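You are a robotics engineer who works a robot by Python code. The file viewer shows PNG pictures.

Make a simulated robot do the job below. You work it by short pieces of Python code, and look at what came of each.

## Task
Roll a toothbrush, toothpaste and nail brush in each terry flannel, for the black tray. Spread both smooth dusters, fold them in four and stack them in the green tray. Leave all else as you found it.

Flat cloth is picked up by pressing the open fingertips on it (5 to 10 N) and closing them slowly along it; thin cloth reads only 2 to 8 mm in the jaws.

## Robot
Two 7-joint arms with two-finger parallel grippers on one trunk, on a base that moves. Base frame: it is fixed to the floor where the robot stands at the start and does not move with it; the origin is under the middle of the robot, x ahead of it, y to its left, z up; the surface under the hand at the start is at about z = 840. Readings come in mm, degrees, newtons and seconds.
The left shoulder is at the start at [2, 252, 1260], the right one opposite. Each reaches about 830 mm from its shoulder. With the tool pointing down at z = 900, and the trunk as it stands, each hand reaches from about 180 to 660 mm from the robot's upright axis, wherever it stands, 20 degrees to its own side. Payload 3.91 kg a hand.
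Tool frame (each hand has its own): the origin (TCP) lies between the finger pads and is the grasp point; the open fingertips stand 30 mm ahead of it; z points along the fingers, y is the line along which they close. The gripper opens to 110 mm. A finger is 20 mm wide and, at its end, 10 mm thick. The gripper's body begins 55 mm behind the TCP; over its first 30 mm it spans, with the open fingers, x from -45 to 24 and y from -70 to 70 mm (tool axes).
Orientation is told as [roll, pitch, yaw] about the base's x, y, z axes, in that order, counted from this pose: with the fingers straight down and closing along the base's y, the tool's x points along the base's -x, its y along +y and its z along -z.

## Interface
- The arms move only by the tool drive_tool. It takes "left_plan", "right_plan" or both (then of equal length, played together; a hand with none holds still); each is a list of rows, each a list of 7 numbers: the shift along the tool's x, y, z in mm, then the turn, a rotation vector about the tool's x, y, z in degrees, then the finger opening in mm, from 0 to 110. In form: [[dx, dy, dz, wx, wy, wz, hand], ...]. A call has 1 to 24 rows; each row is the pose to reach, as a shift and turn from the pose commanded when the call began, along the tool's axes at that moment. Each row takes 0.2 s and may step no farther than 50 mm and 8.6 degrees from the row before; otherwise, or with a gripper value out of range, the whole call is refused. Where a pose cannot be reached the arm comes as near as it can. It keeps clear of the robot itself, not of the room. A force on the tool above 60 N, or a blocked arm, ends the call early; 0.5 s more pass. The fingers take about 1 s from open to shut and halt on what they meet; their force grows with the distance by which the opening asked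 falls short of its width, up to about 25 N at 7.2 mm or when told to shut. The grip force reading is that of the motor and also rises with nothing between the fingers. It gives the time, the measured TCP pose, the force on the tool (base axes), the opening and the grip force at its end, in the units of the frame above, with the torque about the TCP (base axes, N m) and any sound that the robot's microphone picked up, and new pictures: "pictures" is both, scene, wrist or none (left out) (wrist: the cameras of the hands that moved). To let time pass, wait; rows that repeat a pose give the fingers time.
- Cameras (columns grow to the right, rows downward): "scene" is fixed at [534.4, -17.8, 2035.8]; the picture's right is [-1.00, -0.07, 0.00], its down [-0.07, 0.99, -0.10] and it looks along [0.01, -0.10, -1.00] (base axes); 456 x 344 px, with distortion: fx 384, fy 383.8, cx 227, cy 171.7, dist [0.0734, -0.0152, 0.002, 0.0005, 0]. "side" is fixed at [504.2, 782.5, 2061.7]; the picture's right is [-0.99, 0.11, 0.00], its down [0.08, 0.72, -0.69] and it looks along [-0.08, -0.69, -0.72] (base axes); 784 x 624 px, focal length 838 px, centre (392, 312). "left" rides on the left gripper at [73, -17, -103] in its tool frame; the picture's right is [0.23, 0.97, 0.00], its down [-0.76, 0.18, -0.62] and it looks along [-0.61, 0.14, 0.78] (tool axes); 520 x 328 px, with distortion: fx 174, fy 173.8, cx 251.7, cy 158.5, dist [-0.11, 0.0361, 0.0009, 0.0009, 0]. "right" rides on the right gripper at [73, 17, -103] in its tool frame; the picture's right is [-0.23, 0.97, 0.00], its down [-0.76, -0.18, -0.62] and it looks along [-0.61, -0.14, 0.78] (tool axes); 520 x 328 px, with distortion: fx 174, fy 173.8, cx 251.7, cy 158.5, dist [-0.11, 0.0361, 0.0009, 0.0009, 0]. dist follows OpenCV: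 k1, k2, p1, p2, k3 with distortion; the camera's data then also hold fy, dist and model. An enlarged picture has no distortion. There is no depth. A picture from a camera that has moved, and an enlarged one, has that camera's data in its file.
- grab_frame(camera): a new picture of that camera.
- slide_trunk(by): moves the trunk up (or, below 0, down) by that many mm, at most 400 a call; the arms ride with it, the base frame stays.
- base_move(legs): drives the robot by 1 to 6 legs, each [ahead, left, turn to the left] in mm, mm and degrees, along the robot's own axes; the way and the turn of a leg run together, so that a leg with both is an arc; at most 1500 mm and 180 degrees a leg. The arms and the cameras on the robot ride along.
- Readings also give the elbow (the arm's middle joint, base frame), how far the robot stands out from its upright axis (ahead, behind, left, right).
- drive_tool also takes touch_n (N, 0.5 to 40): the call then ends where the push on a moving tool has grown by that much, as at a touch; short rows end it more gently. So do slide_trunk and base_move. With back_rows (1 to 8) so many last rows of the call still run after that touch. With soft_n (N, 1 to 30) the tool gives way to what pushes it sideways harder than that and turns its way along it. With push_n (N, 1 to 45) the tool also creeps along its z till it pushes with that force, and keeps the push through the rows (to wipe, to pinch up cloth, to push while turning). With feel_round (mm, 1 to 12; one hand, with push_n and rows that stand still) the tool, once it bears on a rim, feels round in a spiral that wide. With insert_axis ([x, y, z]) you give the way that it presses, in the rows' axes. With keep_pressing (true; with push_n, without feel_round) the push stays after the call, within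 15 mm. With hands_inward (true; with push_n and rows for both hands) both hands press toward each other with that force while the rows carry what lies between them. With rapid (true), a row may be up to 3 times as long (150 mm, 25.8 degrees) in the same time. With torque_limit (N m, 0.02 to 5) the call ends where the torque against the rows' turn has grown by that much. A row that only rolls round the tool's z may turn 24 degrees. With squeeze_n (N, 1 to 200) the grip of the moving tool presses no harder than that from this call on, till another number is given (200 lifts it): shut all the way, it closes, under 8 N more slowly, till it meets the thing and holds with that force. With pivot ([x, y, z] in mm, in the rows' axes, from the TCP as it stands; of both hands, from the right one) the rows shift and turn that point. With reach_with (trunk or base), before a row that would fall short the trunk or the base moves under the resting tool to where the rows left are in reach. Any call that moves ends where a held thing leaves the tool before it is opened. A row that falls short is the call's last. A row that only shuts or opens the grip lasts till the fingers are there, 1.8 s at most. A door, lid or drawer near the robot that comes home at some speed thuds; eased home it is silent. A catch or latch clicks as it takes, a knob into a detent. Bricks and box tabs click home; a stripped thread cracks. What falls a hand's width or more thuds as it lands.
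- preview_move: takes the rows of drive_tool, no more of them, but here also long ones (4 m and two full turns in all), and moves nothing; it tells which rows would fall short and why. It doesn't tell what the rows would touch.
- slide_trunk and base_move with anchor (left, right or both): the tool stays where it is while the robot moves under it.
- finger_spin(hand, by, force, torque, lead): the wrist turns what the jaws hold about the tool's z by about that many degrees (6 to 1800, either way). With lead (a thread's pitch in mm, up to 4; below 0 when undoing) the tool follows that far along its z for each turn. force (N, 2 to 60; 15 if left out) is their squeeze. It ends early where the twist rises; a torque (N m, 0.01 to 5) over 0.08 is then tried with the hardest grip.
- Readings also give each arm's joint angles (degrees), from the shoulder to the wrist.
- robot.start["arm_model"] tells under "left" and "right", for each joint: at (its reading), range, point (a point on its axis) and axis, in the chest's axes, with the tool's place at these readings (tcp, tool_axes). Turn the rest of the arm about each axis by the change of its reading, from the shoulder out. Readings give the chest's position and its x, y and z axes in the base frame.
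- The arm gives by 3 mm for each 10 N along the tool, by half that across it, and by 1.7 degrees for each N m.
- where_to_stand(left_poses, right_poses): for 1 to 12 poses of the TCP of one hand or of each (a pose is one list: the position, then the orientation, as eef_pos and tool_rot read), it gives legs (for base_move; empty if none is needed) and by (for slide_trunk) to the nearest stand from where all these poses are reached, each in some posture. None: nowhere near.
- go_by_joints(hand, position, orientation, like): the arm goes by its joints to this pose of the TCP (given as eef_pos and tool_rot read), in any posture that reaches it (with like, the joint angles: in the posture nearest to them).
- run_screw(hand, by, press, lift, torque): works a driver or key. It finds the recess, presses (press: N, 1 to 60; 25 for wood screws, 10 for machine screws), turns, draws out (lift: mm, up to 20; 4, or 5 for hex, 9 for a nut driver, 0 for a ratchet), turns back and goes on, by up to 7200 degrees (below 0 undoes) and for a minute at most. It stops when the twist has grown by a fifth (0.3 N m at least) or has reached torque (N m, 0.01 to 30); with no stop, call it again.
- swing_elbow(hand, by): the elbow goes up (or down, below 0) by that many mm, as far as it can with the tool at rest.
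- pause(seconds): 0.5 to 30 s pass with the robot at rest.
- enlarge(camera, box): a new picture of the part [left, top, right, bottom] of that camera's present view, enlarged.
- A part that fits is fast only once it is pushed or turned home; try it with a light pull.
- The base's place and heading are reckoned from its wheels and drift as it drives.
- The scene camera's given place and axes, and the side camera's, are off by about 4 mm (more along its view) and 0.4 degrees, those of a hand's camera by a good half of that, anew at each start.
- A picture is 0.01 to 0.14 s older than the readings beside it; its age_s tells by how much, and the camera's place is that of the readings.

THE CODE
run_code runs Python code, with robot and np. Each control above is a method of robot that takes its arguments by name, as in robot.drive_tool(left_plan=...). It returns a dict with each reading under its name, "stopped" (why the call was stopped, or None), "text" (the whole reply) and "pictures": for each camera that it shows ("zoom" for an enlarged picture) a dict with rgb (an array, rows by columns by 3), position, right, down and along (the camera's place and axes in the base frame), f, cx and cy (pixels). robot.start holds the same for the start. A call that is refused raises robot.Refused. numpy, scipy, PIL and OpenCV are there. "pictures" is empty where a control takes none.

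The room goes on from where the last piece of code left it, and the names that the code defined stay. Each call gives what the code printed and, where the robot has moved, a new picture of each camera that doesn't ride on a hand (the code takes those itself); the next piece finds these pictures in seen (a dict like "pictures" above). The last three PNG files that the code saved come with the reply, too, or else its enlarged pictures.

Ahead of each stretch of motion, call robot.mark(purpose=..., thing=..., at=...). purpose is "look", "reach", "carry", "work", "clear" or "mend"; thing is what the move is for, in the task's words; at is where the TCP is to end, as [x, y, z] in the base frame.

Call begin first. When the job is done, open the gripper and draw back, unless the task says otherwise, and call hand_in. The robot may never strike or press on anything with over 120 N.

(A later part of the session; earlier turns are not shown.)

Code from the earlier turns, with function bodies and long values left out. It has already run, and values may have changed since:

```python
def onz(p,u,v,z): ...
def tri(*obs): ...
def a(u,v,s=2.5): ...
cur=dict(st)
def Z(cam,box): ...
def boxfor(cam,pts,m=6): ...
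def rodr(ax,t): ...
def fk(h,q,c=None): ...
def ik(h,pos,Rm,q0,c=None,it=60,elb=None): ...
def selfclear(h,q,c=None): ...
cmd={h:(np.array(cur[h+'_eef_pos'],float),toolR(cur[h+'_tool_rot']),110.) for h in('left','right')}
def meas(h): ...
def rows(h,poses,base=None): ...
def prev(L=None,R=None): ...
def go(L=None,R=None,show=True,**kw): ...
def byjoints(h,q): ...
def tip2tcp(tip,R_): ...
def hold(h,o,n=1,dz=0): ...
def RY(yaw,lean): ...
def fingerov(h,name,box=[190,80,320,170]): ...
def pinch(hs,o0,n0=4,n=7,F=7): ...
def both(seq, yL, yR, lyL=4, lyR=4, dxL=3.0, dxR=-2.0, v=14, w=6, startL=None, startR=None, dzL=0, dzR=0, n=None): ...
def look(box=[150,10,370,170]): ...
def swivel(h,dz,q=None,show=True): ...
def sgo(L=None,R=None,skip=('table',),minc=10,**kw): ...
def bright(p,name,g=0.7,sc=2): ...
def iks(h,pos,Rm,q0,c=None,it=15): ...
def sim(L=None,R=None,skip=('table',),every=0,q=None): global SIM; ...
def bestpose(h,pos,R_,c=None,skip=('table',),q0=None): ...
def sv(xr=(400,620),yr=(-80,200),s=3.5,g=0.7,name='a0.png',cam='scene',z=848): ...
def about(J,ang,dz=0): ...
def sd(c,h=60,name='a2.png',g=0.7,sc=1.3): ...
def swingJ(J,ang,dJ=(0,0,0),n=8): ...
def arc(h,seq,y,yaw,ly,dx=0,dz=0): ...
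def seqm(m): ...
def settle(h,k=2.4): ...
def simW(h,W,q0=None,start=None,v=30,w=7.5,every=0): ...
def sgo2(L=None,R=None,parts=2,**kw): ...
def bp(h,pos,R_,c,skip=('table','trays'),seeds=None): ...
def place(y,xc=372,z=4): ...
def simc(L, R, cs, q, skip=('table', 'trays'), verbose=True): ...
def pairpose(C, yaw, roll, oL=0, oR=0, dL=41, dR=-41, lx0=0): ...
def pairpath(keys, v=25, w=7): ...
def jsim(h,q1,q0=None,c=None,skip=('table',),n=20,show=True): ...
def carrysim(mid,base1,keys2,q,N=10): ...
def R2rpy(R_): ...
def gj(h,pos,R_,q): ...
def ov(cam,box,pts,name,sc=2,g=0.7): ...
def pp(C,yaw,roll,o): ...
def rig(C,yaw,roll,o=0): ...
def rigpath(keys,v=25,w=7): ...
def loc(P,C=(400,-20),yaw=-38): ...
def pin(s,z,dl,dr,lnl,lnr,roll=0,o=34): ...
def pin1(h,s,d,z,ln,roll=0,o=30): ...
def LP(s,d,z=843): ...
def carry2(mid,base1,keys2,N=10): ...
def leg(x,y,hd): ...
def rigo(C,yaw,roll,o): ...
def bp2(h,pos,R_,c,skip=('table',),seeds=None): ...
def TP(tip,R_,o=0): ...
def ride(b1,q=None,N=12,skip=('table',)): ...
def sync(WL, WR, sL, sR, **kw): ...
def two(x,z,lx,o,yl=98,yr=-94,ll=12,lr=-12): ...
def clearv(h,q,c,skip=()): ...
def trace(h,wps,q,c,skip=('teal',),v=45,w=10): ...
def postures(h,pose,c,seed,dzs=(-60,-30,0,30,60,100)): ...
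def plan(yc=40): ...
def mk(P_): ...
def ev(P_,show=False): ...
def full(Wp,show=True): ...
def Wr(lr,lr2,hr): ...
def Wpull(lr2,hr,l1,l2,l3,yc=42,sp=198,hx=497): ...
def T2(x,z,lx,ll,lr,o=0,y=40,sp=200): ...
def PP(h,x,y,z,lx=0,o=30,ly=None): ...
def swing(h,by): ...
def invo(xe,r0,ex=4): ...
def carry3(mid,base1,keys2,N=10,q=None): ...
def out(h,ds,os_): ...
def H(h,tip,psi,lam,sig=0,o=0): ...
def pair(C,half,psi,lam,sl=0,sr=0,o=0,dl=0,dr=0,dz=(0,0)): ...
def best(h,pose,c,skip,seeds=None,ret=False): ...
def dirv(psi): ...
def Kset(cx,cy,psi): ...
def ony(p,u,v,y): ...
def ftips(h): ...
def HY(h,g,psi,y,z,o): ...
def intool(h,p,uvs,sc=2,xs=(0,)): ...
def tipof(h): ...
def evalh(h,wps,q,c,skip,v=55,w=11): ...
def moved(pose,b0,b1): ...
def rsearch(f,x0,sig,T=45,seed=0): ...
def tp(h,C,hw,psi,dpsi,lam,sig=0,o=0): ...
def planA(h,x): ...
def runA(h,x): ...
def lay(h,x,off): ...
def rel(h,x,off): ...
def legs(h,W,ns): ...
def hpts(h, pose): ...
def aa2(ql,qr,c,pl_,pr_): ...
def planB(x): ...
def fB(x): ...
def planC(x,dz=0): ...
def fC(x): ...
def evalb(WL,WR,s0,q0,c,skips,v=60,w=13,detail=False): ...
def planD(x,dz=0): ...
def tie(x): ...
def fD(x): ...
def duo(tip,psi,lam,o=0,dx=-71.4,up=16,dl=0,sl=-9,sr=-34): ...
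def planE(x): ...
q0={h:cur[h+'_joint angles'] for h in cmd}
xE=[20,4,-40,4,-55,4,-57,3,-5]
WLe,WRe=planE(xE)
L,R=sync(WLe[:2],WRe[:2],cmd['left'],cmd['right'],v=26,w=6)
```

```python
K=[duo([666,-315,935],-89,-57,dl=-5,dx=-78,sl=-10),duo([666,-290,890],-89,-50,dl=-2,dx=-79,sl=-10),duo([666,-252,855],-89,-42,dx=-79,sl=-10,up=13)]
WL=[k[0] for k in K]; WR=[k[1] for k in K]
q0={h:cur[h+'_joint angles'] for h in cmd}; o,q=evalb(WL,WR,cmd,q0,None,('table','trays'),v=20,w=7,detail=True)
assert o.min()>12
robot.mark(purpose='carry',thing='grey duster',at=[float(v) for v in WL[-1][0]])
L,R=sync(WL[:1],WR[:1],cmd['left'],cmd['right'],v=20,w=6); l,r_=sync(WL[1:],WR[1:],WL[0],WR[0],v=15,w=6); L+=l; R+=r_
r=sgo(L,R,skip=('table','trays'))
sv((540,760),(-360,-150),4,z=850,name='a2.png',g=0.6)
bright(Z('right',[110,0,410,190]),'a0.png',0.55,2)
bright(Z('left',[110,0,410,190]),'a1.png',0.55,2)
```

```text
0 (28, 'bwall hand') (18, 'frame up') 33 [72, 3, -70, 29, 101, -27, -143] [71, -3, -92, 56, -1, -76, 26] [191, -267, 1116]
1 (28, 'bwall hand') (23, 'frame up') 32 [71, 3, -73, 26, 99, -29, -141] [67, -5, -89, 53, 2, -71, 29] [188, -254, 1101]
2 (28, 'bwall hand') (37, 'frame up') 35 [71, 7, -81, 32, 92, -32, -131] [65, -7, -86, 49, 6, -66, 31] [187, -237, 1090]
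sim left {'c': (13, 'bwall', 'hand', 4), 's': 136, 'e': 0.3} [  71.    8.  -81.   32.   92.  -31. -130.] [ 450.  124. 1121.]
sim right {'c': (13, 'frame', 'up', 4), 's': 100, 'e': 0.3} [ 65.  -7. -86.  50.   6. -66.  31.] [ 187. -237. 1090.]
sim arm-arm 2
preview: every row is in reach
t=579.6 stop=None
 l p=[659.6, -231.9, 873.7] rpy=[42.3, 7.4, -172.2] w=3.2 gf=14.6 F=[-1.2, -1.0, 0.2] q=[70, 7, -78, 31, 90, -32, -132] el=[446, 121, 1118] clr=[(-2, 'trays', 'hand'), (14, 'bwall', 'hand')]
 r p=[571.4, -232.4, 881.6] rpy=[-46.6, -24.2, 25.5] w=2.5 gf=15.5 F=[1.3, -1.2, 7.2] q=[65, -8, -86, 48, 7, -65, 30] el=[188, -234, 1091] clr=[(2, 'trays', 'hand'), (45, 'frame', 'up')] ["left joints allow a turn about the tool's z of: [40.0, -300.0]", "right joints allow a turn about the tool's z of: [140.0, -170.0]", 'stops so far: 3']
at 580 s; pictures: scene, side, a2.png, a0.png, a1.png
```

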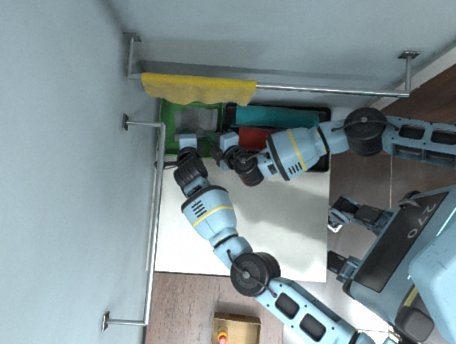

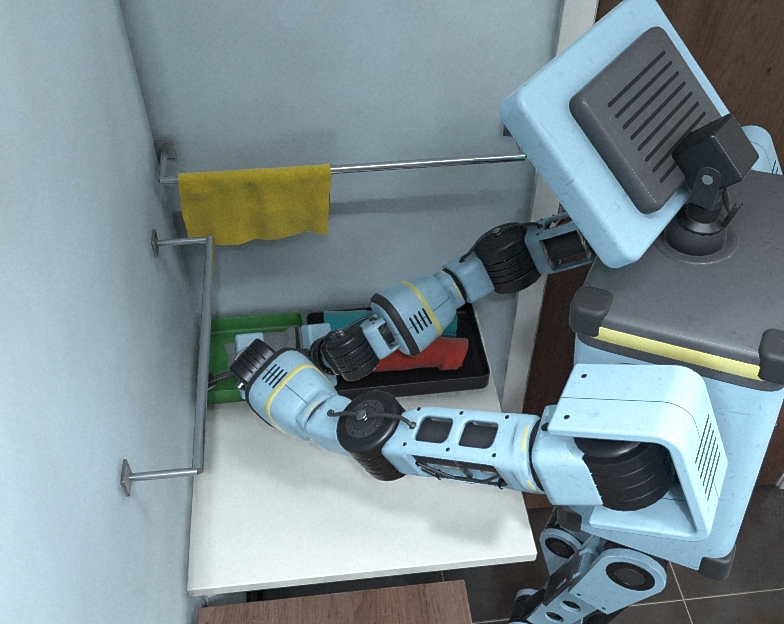

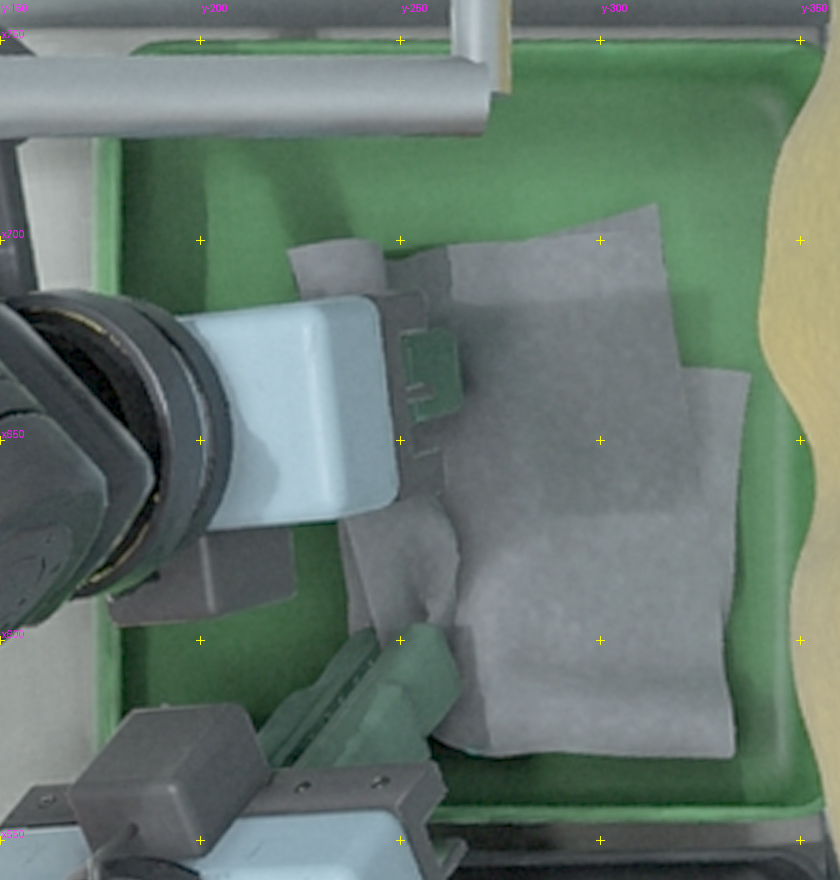

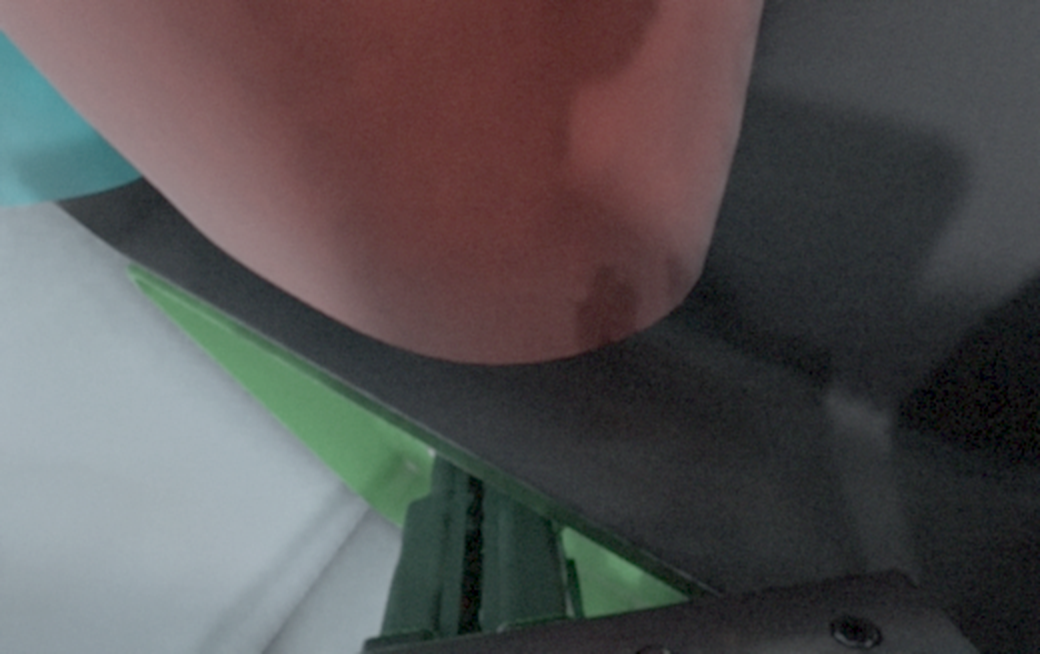

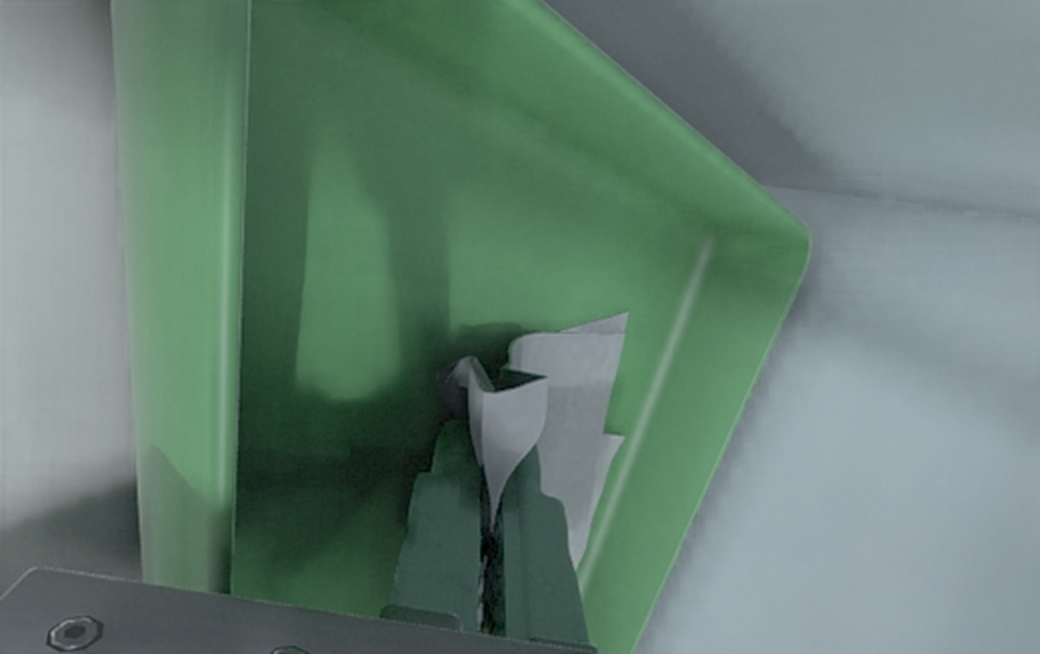

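```python
tl,tr_=tipof('left'),tipof('right'); print(tl,tr_)
WL=[H('left',tl+[0,2,1],-89,-42,-10,10),H('left',tl+[0,20,4],-89,-42,-10,16),H('left',tl+[-12,72,62],-89,-42,-10,18)]
WR=[H('right',tr_+[0,1,9],-89,-38,-32,10),H('right',tr_+[0,22,14],-89,-38,-32,16),H('right',tr_+[-22,66,60],-89,-38,-32,18)]
q0={h:cur[h+'_joint angles'] for h in cmd}; o,q=evalb(WL,WR,cmd,q0,None,('table','trays'),v=20,w=7,detail=True)
L=legs('left',WL,(2,3,4)); R=legs('right',WR,(2,3,4))
robot.mark(purpose='clear',thing='grey duster',at=[float(v) for v in WL[-1][0]])
r=sgo(L,R,skip=('table','trays'))
sv((400,760),(-360,-130),3,z=850,name='a2.png',g=0.6)
bright(Z('right',[110,0,410,190]),'a0.png',0.55,2)
bright(Z('left',[110,0,410,190]),'a1.png',0.55,2)
```

```text
[ 666. -252.  855.] [ 586.65301208 -247.44776392  864.66088273]
0 (28, 'bwall hand') (45, 'frame up') 35 [70, 8, -78, 33, 89, -32, -130] [65, -7, -83, 50, 10, -67, 29] [188, -240, 1096]
1 (28, 'bwall hand') (37, 'j2') 38 [70, 14, -81, 42, 86, -32, -123] [65, -9, -83, 51, 10, -69, 30] [192, -231, 1097]
2 (31, 'bwall hand') (41, 'j2') 50 [75, 30, -85, 70, 75, -35, -102] [66, -7, -83, 65, 10, -83, 31] [191, -241, 1101]
sim left {'c': (13, 'bwall', 'hand', 0), 's': 145, 'e': 0.1} [  75.   30.  -85.   70.   75.  -35. -102.] [ 500.  242. 1151.]
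sim right {'c': (40, 'frame', 'up', 1), 's': 98, 'e': 0.2} [ 66.  -7. -83.  65.  10. -83.  31.] [ 191. -241. 1101.]
sim arm-arm 5
preview: every row is in reach
t=582.4 stop=None
 l p=[648.3, -161.0, 936.8] rpy=[42.1, 7.6, -172.3] w=16.8 gf=0.0 F=[0.0, -0.5, 0.3] q=[77, 30, -89, 70, 77, -33, -101] el=[503, 239, 1159] clr=[(25, 'bwall', 'hand'), (58, 'brail', 'fore')]
 r p=[550.5, -166.5, 941.7] rpy=[-42.4, -24.5, 22.2] w=16.5 gf=0.1 F=[-0.4, 0.3, -0.2] q=[67, -8, -84, 65, 11, -82, 31] el=[193, -241, 1104] clr=[(40, 'frame', 'up'), (57, 'rwall', 'up')] ["left joints allow a turn about the tool's z of: [70.0, -320.0]", "right joints allow a turn about the tool's z of: [110.0, -190.0]", 'stops so far: 3']
at 582 s; pictures: scene, side, a2.png, a0.png, a1.png
```

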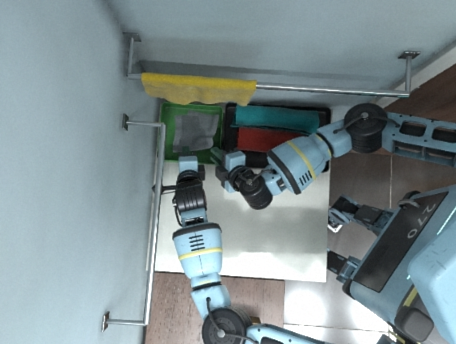

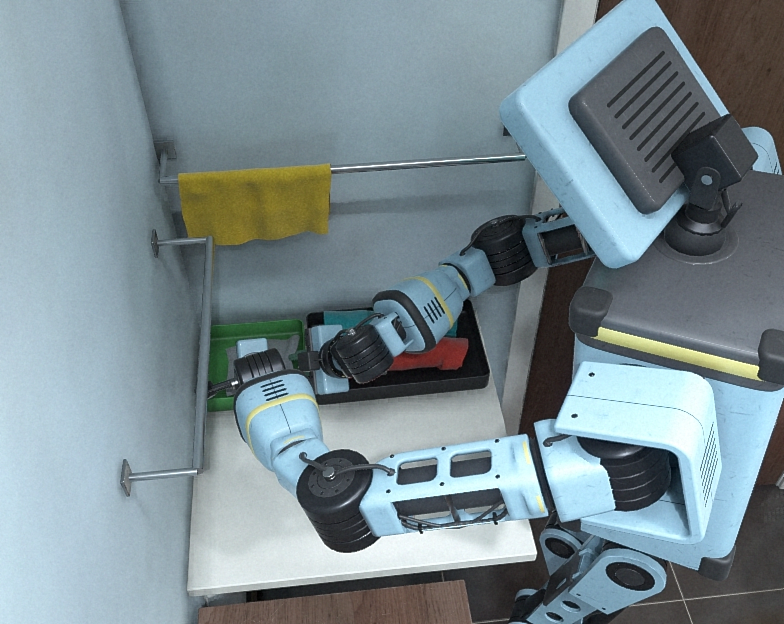

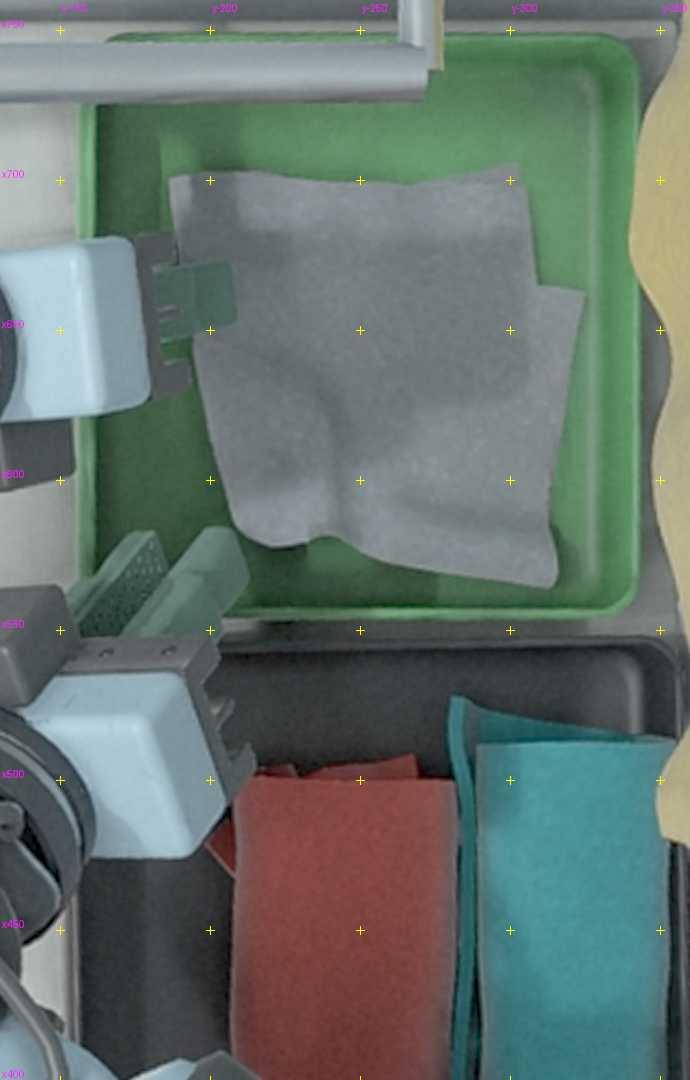

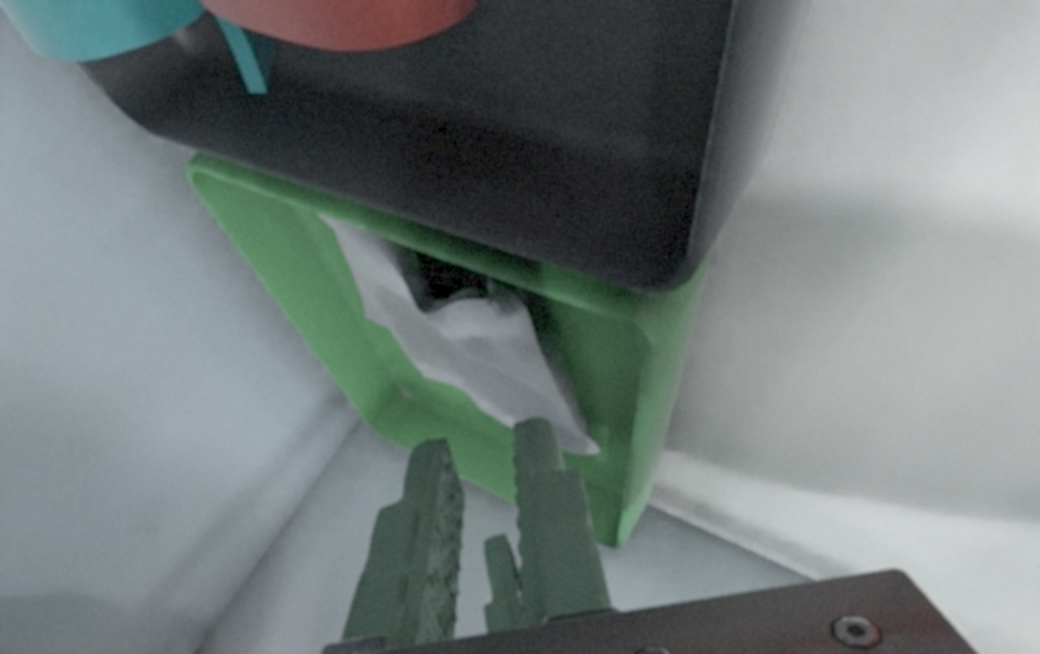

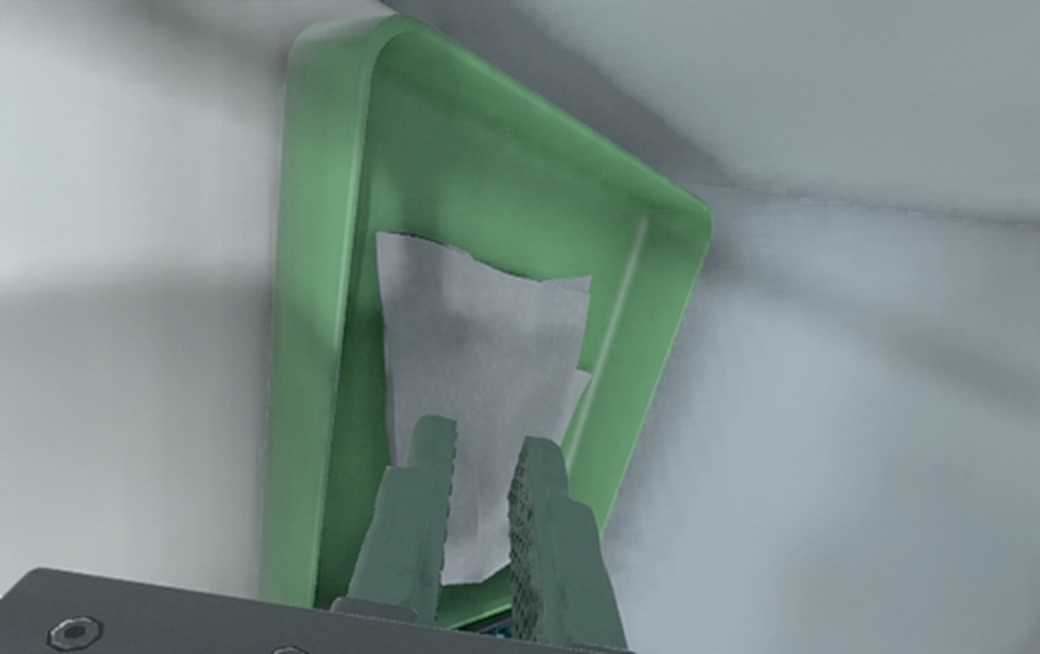

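```python
pl=Z('left',[190,50,310,150]); bright(pl,'a0.png',0.55,2.2)
pr=Z('right',[190,40,300,130]); bright(pr,'a1.png',0.5,2.2)
pC=Z('scene',boxfor('scene',[[760,-360,850],[545,-150,850]])); bright(pC,'a2.png',0.6,2.6)
print(pl['rgb'].shape,pr['rgb'].shape,pC['rgb'].shape)
```

```text
(327, 520, 3) (327, 520, 3) (347, 456, 3)
at 582 s; pictures: a0.png, a1.png, a2.png
```

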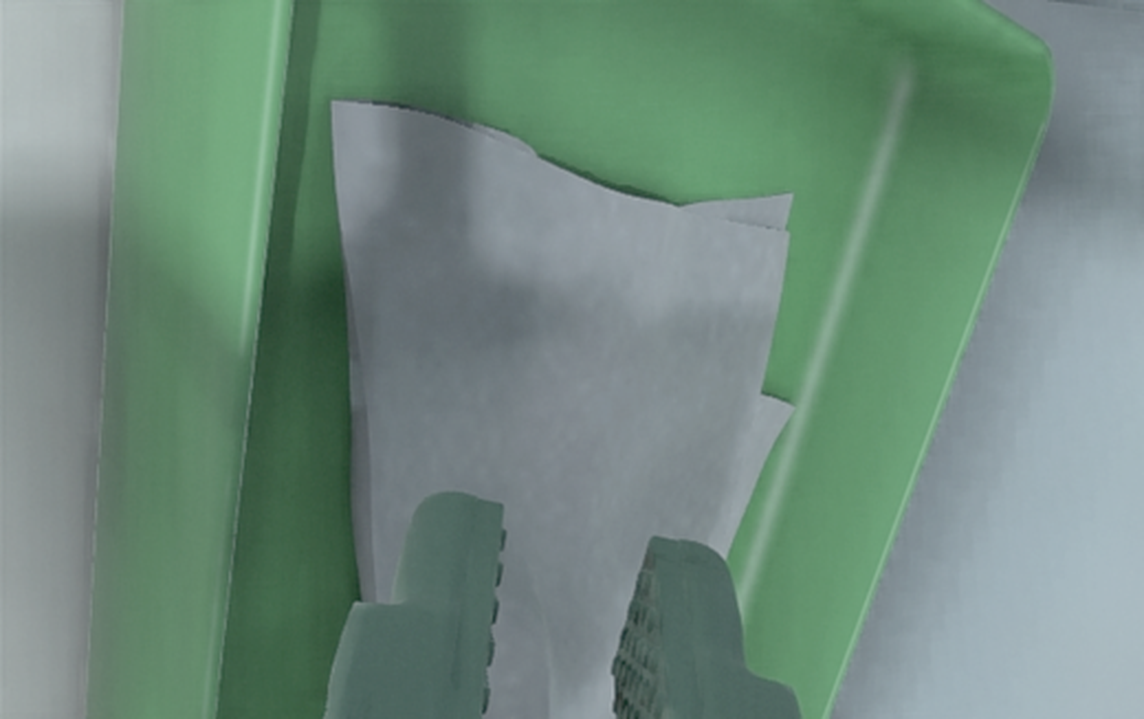

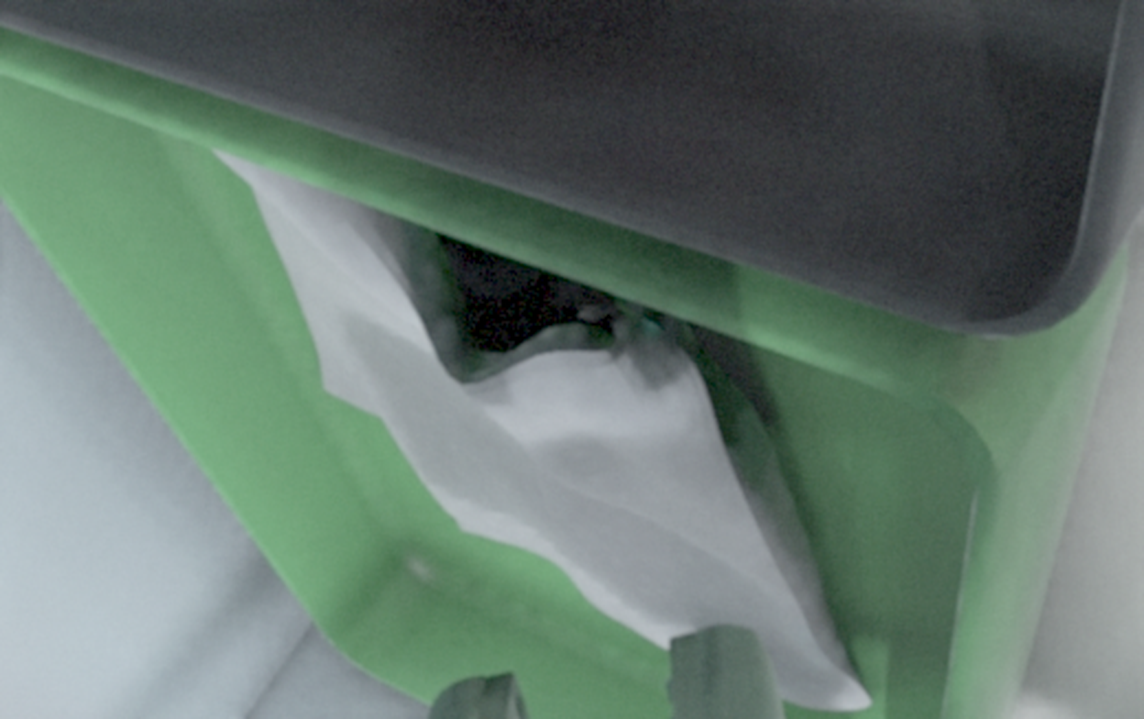

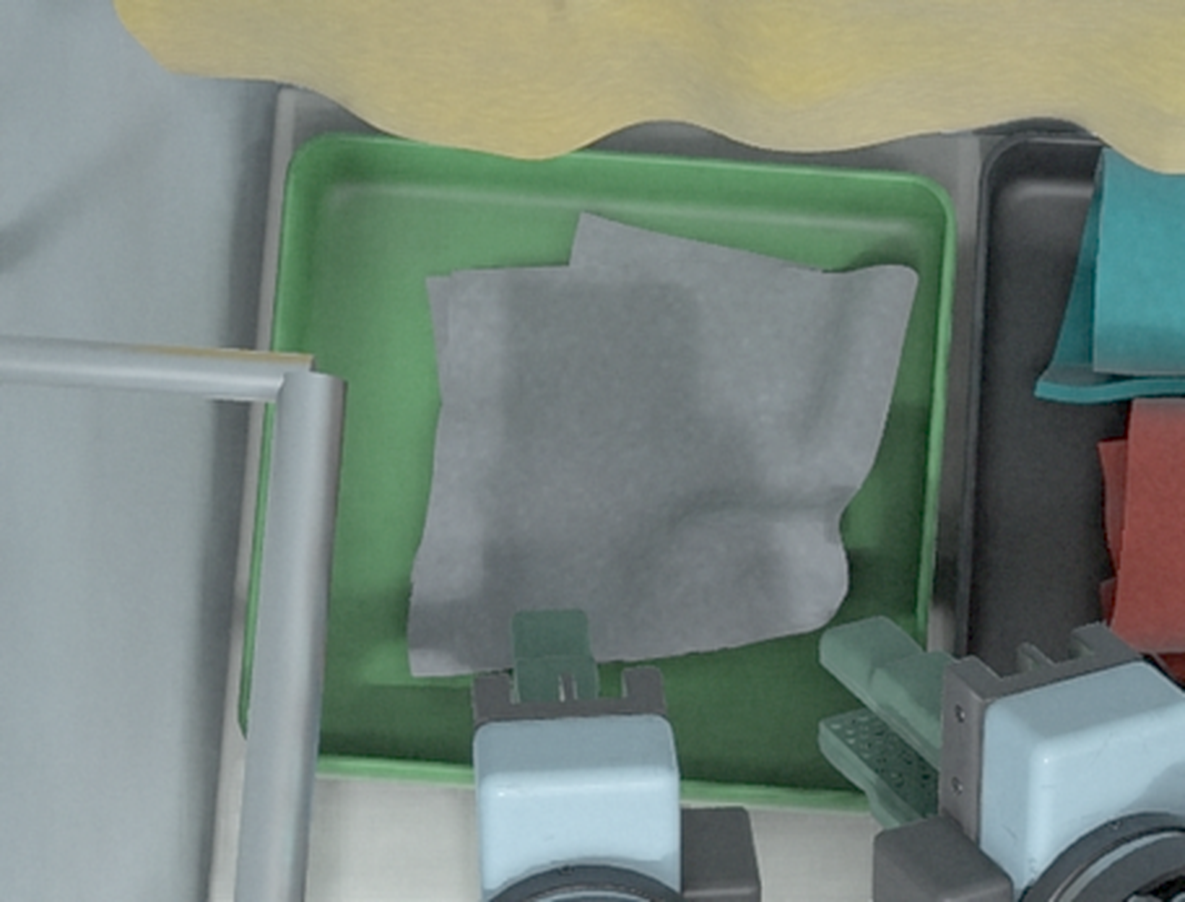

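```python
print('hump',tri((pr,*a(465,380,2.2)),(pC,*a(842,520,2.6))))
print('foldcorner',tri((pr,*a(695,370,2.2)),(pC,*a(830,622,2.6))))
print('inner corner',tri((pr,*a(323,388,2.2)),(pC,*a(581,212,2.6))),onz(pC,*a(581,212,2.6),846))
print('top corner',tri((pl,*a(789,232,2.2)),(pC,*a(450,271,2.6))),'bottom',tri((pl,*a(792,193,2.2)),(pC,*a(426,277,2.6))))
print('fold2 far',tri((pl,*a(332,101,2.2)),(pC,*a(411,676,2.6))))
for uv in((300,140),(940,182),(600,775),(600,150)): print(onz(pC,*a(*uv,2.6),874).round())
print(fk('left',np.array(cur['left_joint angles']))[0][1],fk('right',np.array(cur['right_joint angles']))[0][1])
for lam,sg_ in((-45,-15),(-50,-25)):
    P=H('left',[655,-322,852],-89,lam,sg_); P_=H('left',[682,-315,852],-89,lam,sg_)
    print(robot.where_to_stand(left_poses=[[float(v) for v in np.r_[p[0],R2rpy(p[1])]] for p in(P,P_)])['text'][:300])
    print(prev([P],None))
```

```text
hump (array([ 579. , -235.6,  879.2]), [1.3, 1.3])
foldcorner (array([ 581.7, -208. ,  862.7]), [0.0, 0.0])
inner corner (array([ 662.2, -328.7,  842.9]), [2.6, 2.6]) [ 663.3979437  -325.83816505  846.        ]
top corner (array([ 699.7, -306.7,  841.3]), [0.8, 0.8]) bottom (array([ 706.9, -304.7,  840.6]), [0.6, 0.6])
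fold2 far (array([ 701.3, -187. ,  841.9]), [0.7, 0.7])
[ 741. -334.  874.]
[ 559. -335.  874.]
[ 642. -158.  874.]
[ 656. -337.  874.]
[ 187.2788  276.4272 1261.43  ] [ -86.0908 -146.9832 1261.43  ]
legs: [[75.0, -75.0, 0.0]]
by: -100.0
preview: left hand would fall short: row 1 (row 1: the arm would meet the other arm; short by 49.0 mm and 1.0 degrees; the last pose is in reach with the trunk moved by -100.0 mm; with reach_with the robot looks for a place from which the rows are in reach)
left hand would fall short: row 1 (row 1: the arm would meet the other arm; short by 49.0 mm and 1.0 degrees; the last pose is in reach with the trunk moved by -100.0 mm; with reach_with the robot looks for a place from which the rows are in reach)
legs: []
by: -300.0
preview: left hand would fall short: row 1 (row 1: the arm would meet the other arm; short by 92.0 mm and 9.0 degrees; the last pose is in reach with the trunk moved by -50.0 mm; with reach_with the robot looks for a place from which the rows are in reach)
left hand would fall short: row 1 (row 1: the arm would meet the other arm; short by 92.0 mm and 9.0 degrees; the last pose is in reach with the trunk moved by -50.0 mm; with reach_with the robot looks for a place from which the rows are in reach)
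at 582 s; pictures: scene, side
```

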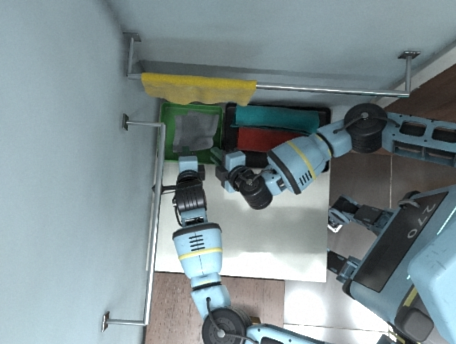

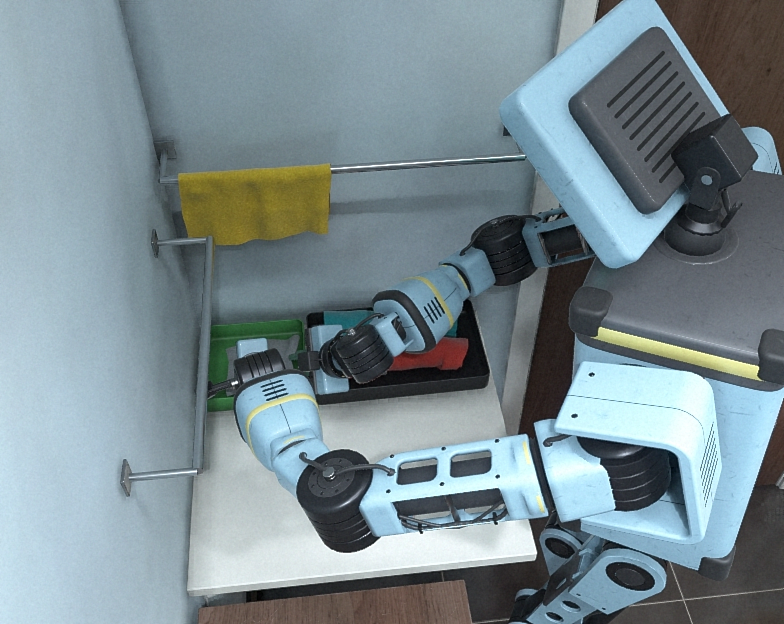

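```python
pS=ov('side',[165,150,345,260],[],'a0.png',sc=1.5,g=0.8)
pC=ov('scene',[130,60,270,120],[],'a1.png',sc=2.6,g=0.8)
```

```text
at 582 s; pictures: a0.png, a1.png
```

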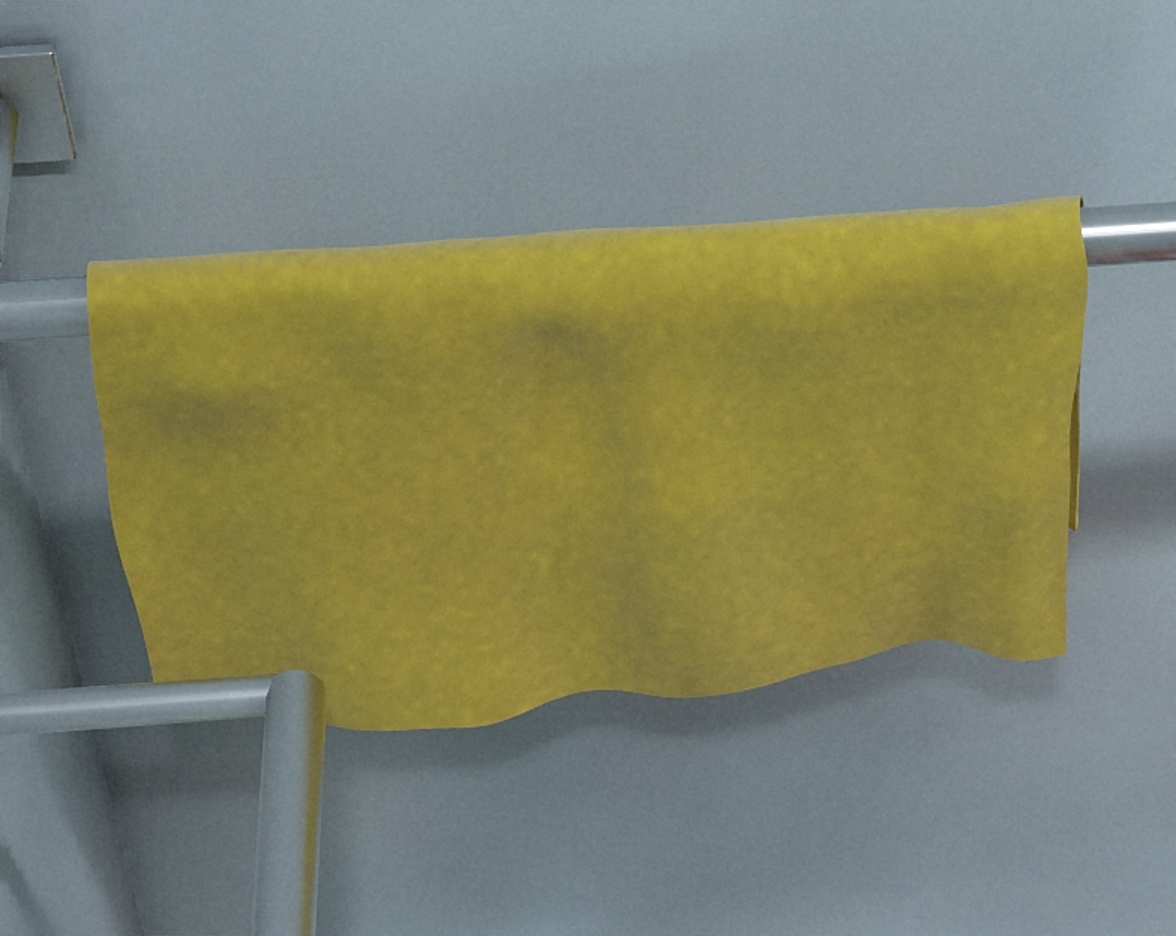

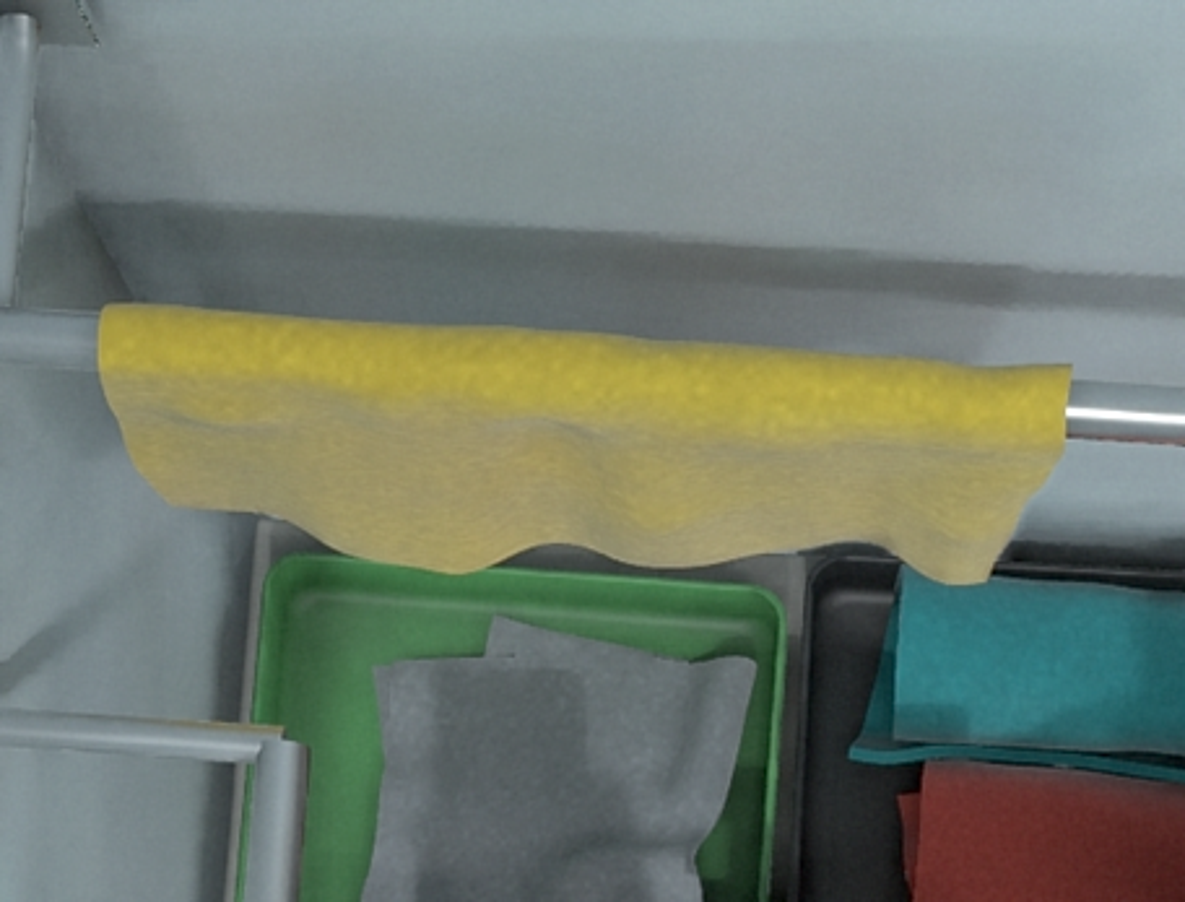

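```python
for s,c_ in (((1066,656),(989,581)),((935,639),(860,542)),((690,697),(660,568)),((600,690),(560,544)),((470,728),(455,574))):
    print(tri((pS,*a(*s,1.5)),(pC,*a(*c_,2.6))))
for z in(1130,1138): print([onz(pC,*a(*uv,2.6),z).round().tolist() for uv in((171,506),(260,513),(290,525),(330,548))])
print('back near',ony(pS,*a(1076,531,1.5),-290))
q0={h:cur[h+'_joint angles'] for h in cmd}
gR=np.array([518-6,-276,1146.])
for pR,via,lv in((-62,[500,-170,1030],-75),(-55,[490,-180,1020],-70),(-70,[490,-180,1020],-70)):
    WR=[H('right',via,-75 if pR<-60 else -68,lv,-20,44),H('right',gR-dirv(pR)*50+[0,0,-8],pR,-117,0,44),HY('right',gR,pR,-285,1170,44)]
    WL=[H('left',[630,-200,925],-90,-36,-4,0),H('left',[598,-228,925],-90,-30,3,0),H('left',[598,-228,925],-90,-30,3,0)]
    o,q=evalb(WL,WR,cmd,q0,None,('table','trays','yellow'),v=30,w=7,detail=True); print()
```

```text
(array([ 493.6, -267.7, 1146.1]), [0.6, 0.6])
(array([ 528.2, -275.9, 1147.8]), [1.4, 1.4])
(array([ 586.9, -265.6, 1143.4]), [2.0, 2.0])
(array([ 612.3, -270.4, 1143.8]), [0.9, 0.9])
(array([ 642.8, -259.8, 1143.6]), [0.9, 0.9])
[[726.0, -277.0, 1130.0], [700.0, -277.0, 1130.0], [691.0, -274.0, 1130.0], [680.0, -268.0, 1130.0]]
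[[724.0, -275.0, 1138.0], [699.0, -275.0, 1138.0], [690.0, -272.0, 1138.0], [678.0, -266.0, 1138.0]]
back near [ 489.2 -290.  1168. ]
0 (41, 'bwall hand') (4, 'rrail up') 65 [79, 25, -88, 65, 86, -43, -110] [89, -12, -114, 84, 21, -110, 37] [231, -239, 1208]
1 (44, 'brail wrist') (-628, 'err') 64 [81, 16, -87, 55, 93, -53, -115] [105, -21, -145, 75, 27, -113, 46] [243, -199, 1285]
2 (44, 'brail wrist') (-452, 'err') 52 [81, 16, -87, 55, 93, -53, -115] [107, -18, -145, 73, 24, -113, 44] [239, -218, 1293]

0 (41, 'bwall hand') (-31, 'rrail up') 70 [79, 25, -88, 65, 86, -43, -110] [102, -11, -126, 94, 34, -98, 51] [232, -248, 1274]
1 (44, 'brail wrist') (-698, 'err') 76 [81, 16, -87, 55, 93, -53, -115] [108, -19, -144, 81, 24, -111, 48] [240, -209, 1300]
2 (44, 'brail wrist') (-535, 'err') 59 [81, 16, -87, 55, 93, -53, -115] [108, -15, -145, 80, 19, -113, 48] [234, -234, 1302]

0 (41, 'bwall hand') (-24, 'rrail up') 69 [79, 25, -88, 65, 86, -43, -110] [96, -12, -120, 88, 33, -104, 47] [234, -243, 1246]
1 (44, 'brail wrist') (-1023, 'err') 47 [81, 16, -87, 55, 93, -53, -115] [115, -21, -145, 81, 48, -111, 54] [236, -194, 1335]
2 (44, 'brail wrist') (-739, 'err') 35 [81, 16, -87, 55, 93, -53, -115] [103, -21, -145, 62, 28, -113, 38] [244, -200, 1273]
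at 582 s; pictures: none, as the robot has not moved
```

```python
for pR in(-50,-60,-70):
    hv=H('right',gR-dirv(pR)*48+[0,0,-8],pR,-117,0,44)
    B=best('right',hv,None,('yellow','table'),[[46,-8,-55,78,-86,-73,-10]],ret=True)
    for b in B[:3]: print(pR,b)
    out=jsim('right',B[0][4],show=False); print('   path',min(o[2] for o in out),min(o[3] for o in out),min(o[4] for o in out))
    for o_ in trace('right',[hv,HY('right',gR,pR,-287,1160,44),HY('right',gR,pR,-283,1172,44)],B[0][4],None,skip=('yellow',)): print('    ',o_)
```

```text
-50 (57, (62, 'trays', 'fore'), 42, 20, [33, -3, -53, 89, -93, -68, -9])
-50 (56, (56, 'frame', 'up'), 60, 23, [37, 0, -58, 89, -88, -74, -9])
-50 (45, (61, 'trays', 'fore'), 30, 18, [31, -5, -50, 89, -96, -65, -9])
   path (40, 'frame', 'up') 41 32
     ((59, 'frame', 'up'), 51, np.float64(0.0), 20, [40, -3, -48, 82, -89, -64, -6], [105, -221, 997])
     ((61, 'frame', 'up'), 61, np.float64(0.3), 19, [40, -4, -48, 85, -88, -63, -9], [105, -219, 997])
-60 (53, (53, 'frame', 'up'), 73, 19, [47, -4, -68, 79, -81, -91, -10])
-60 (np.float64(46.26532543800464), (74, 'trays', 'fore'), 45, 15, [40, -8, -57, 79, -92, -82, -10])
-60 (np.float64(38.55793017778519), (74, 'trays', 'fore'), 29, 13, [36, -10, -52, 79, -97, -77, -10])
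   path (40, 'frame', 'up') 72 32
     ((31, 'frame', 'up'), 83, np.float64(0.0), 20, [52, -2, -64, 75, -77, -85, -7], [142, -249, 1040])
     ((30, 'frame', 'up'), 93, np.float64(0.2), 21, [53, -2, -63, 77, -77, -86, -9], [143, -250, 1041])
-70 (np.float64(35.122696184684436), (85, 'frame', 'up'), 64, 12, [50, -11, -67, 66, -83, -98, -10])
-70 (np.float64(23.467405391397428), (90, 'trays', 'fore'), 40, 8, [43, -15, -55, 66, -95, -90, -10])
-70 (np.float64(16.249262854188977), (91, 'trays', 'fore'), 28, 5, [40, -18, -50, 66, -102, -86, -9])
   path (40, 'frame', 'up') 64 32
     ((58, 'frame', 'up'), 73, np.float64(0.0), 13, [54, -8, -63, 65, -79, -93, -8], [164, -222, 1053])
     ((56, 'frame', 'up'), 84, np.float64(0.2), 15, [55, -8, -62, 67, -79, -93, -10], [165, -224, 1055])
at 582 s; pictures: none, as the robot has not moved
```

```python
pR=-58
hv=H('right',gR-dirv(pR)*55+[0,0,-8],pR,-117,0,44)
q1,e,er=ik('right',hv[0],hv[1],[41,-5,-60,82,-87,-81,-10]); print(q1.round(),e,er,selfclear('right',q1))
out=jsim('right',q1,show=False); print(min(o[2] for o in out),min(o[3] for o in out),min(o[4] for o in out)); print([o[1].tolist() for o in out[::4]])
assert min(o[2] for o in out)[0]>25
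robot.mark(purpose='reach',thing='yellow duster',at=[float(v) for v in hv[0]])
r=gj('right',hv[0],hv[1],q1)
sd([640,-250,860],120,'a2.png')
```

```text
[ 40.  -5. -61.  82. -89. -83. -11.] 0.13629942021478966 0.03291649808753958 53
(40, 'frame', 'up') 53 32
[[567.0, -182.0, 922.0], [578.0, -190.0, 955.0], [576.0, -201.0, 998.0], [560.0, -213.0, 1046.0], [528.0, -223.0, 1094.0], [483.0, -229.0, 1138.0]]
t=585.8 stop=None
 l p=[648.2, -161.0, 936.8] rpy=[42.1, 7.6, -172.3] w=16.8 gf=0.0 F=[0.2, -0.1, 0.1] q=[77, 30, -89, 70, 77, -33, -101] el=[503, 239, 1159] clr=[(25, 'bwall', 'hand'), (58, 'brail', 'fore')]
 r p=[468.0, -206.3, 1132.0] rpy=[-117.3, -0.3, 32.1] w=16.5 gf=0.0 F=[-0.4, 0.7, -0.6] q=[60, 1, -84, 83, -65, -104, -6] el=[153, -273, 1065] clr=[(7, 'frame', 'up'), (25, 'rwall', 'up')] ['stops so far: 3']
at 586 s; pictures: scene, side, a2.png
```

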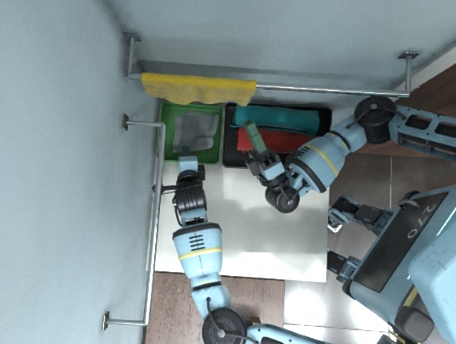

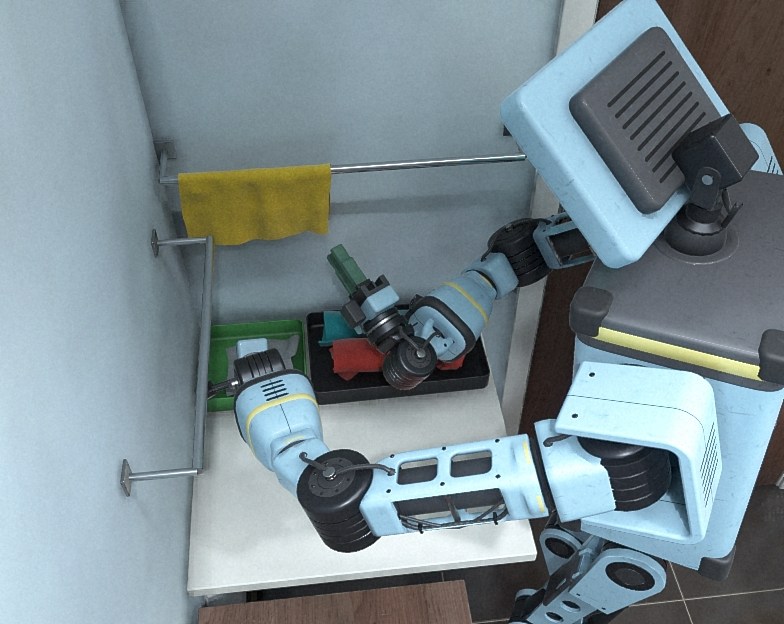

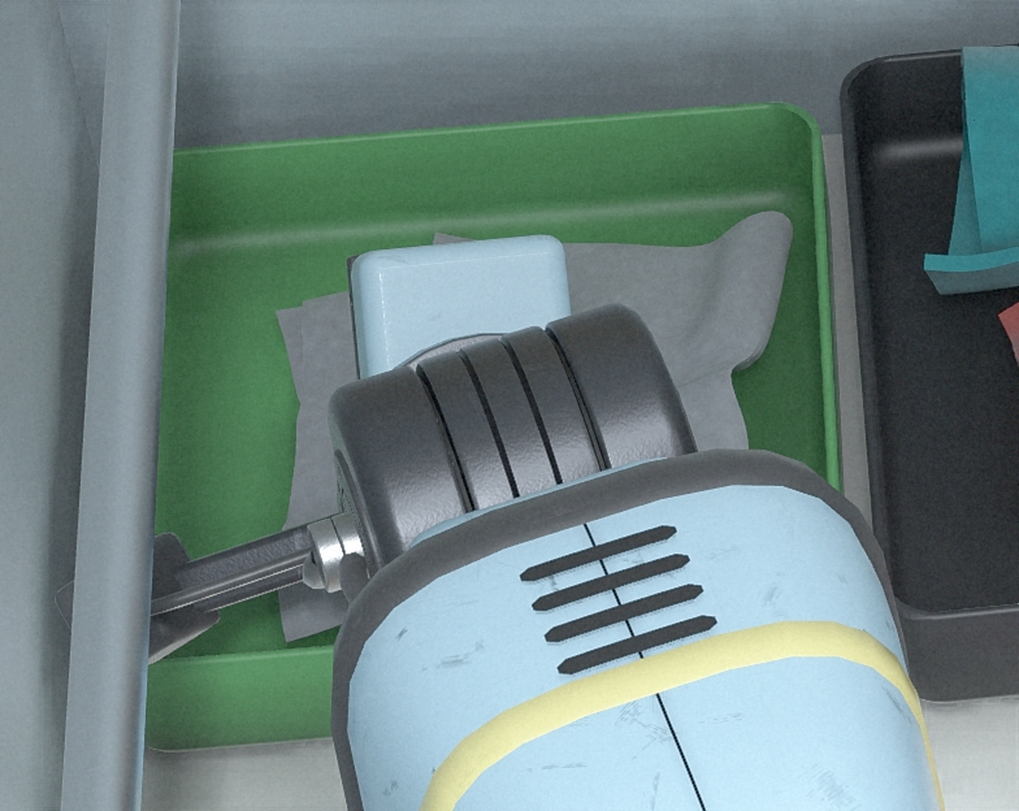

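```python
swivel('right',-50); swivel('right',-65)
robot.mark(purpose='reach',thing='yellow duster',at=[float(v) for v in cmd['right'][0]])
r=swing('right',-55)
```

```text
swivel -50 [ 47.  -2. -68.  83. -81. -90. -11.] [ 122. -233. 1015.] [(47, 'frame', 'up'), (65, 'rwall', 'up'), (82, 'trays', 'fore')] 75
swivel -65 [ 42.  -5. -61.  83. -88. -84. -11.] [ 112. -211. 1000.] [(69, 'frame', 'up'), (79, 'trays', 'fore'), (87, 'rwall', 'up')] 57
t=586.9 stop=None
 l p=[648.3, -160.7, 937.0] rpy=[42.1, 7.6, -172.3] w=16.8 gf=0.0 F=[0.1, -0.4, 0.2] q=[77, 30, -89, 70, 77, -33, -101] el=[503, 239, 1159] clr=[(25, 'bwall', 'hand'), (58, 'brail', 'fore')]
 r p=[467.9, -205.6, 1135.7] rpy=[-118.0, -0.5, 32.0] w=16.5 gf=0.1 F=[-0.3, 0.9, 0.1] q=[47, -2, -68, 83, -82, -90, -11] el=[124, -234, 1017] clr=[(46, 'frame', 'up'), (64, 'rwall', 'up')] ['stops so far: 3']
tool moved [-0.1  0.7  3.7]
at 587 s; pictures: scene, side
```

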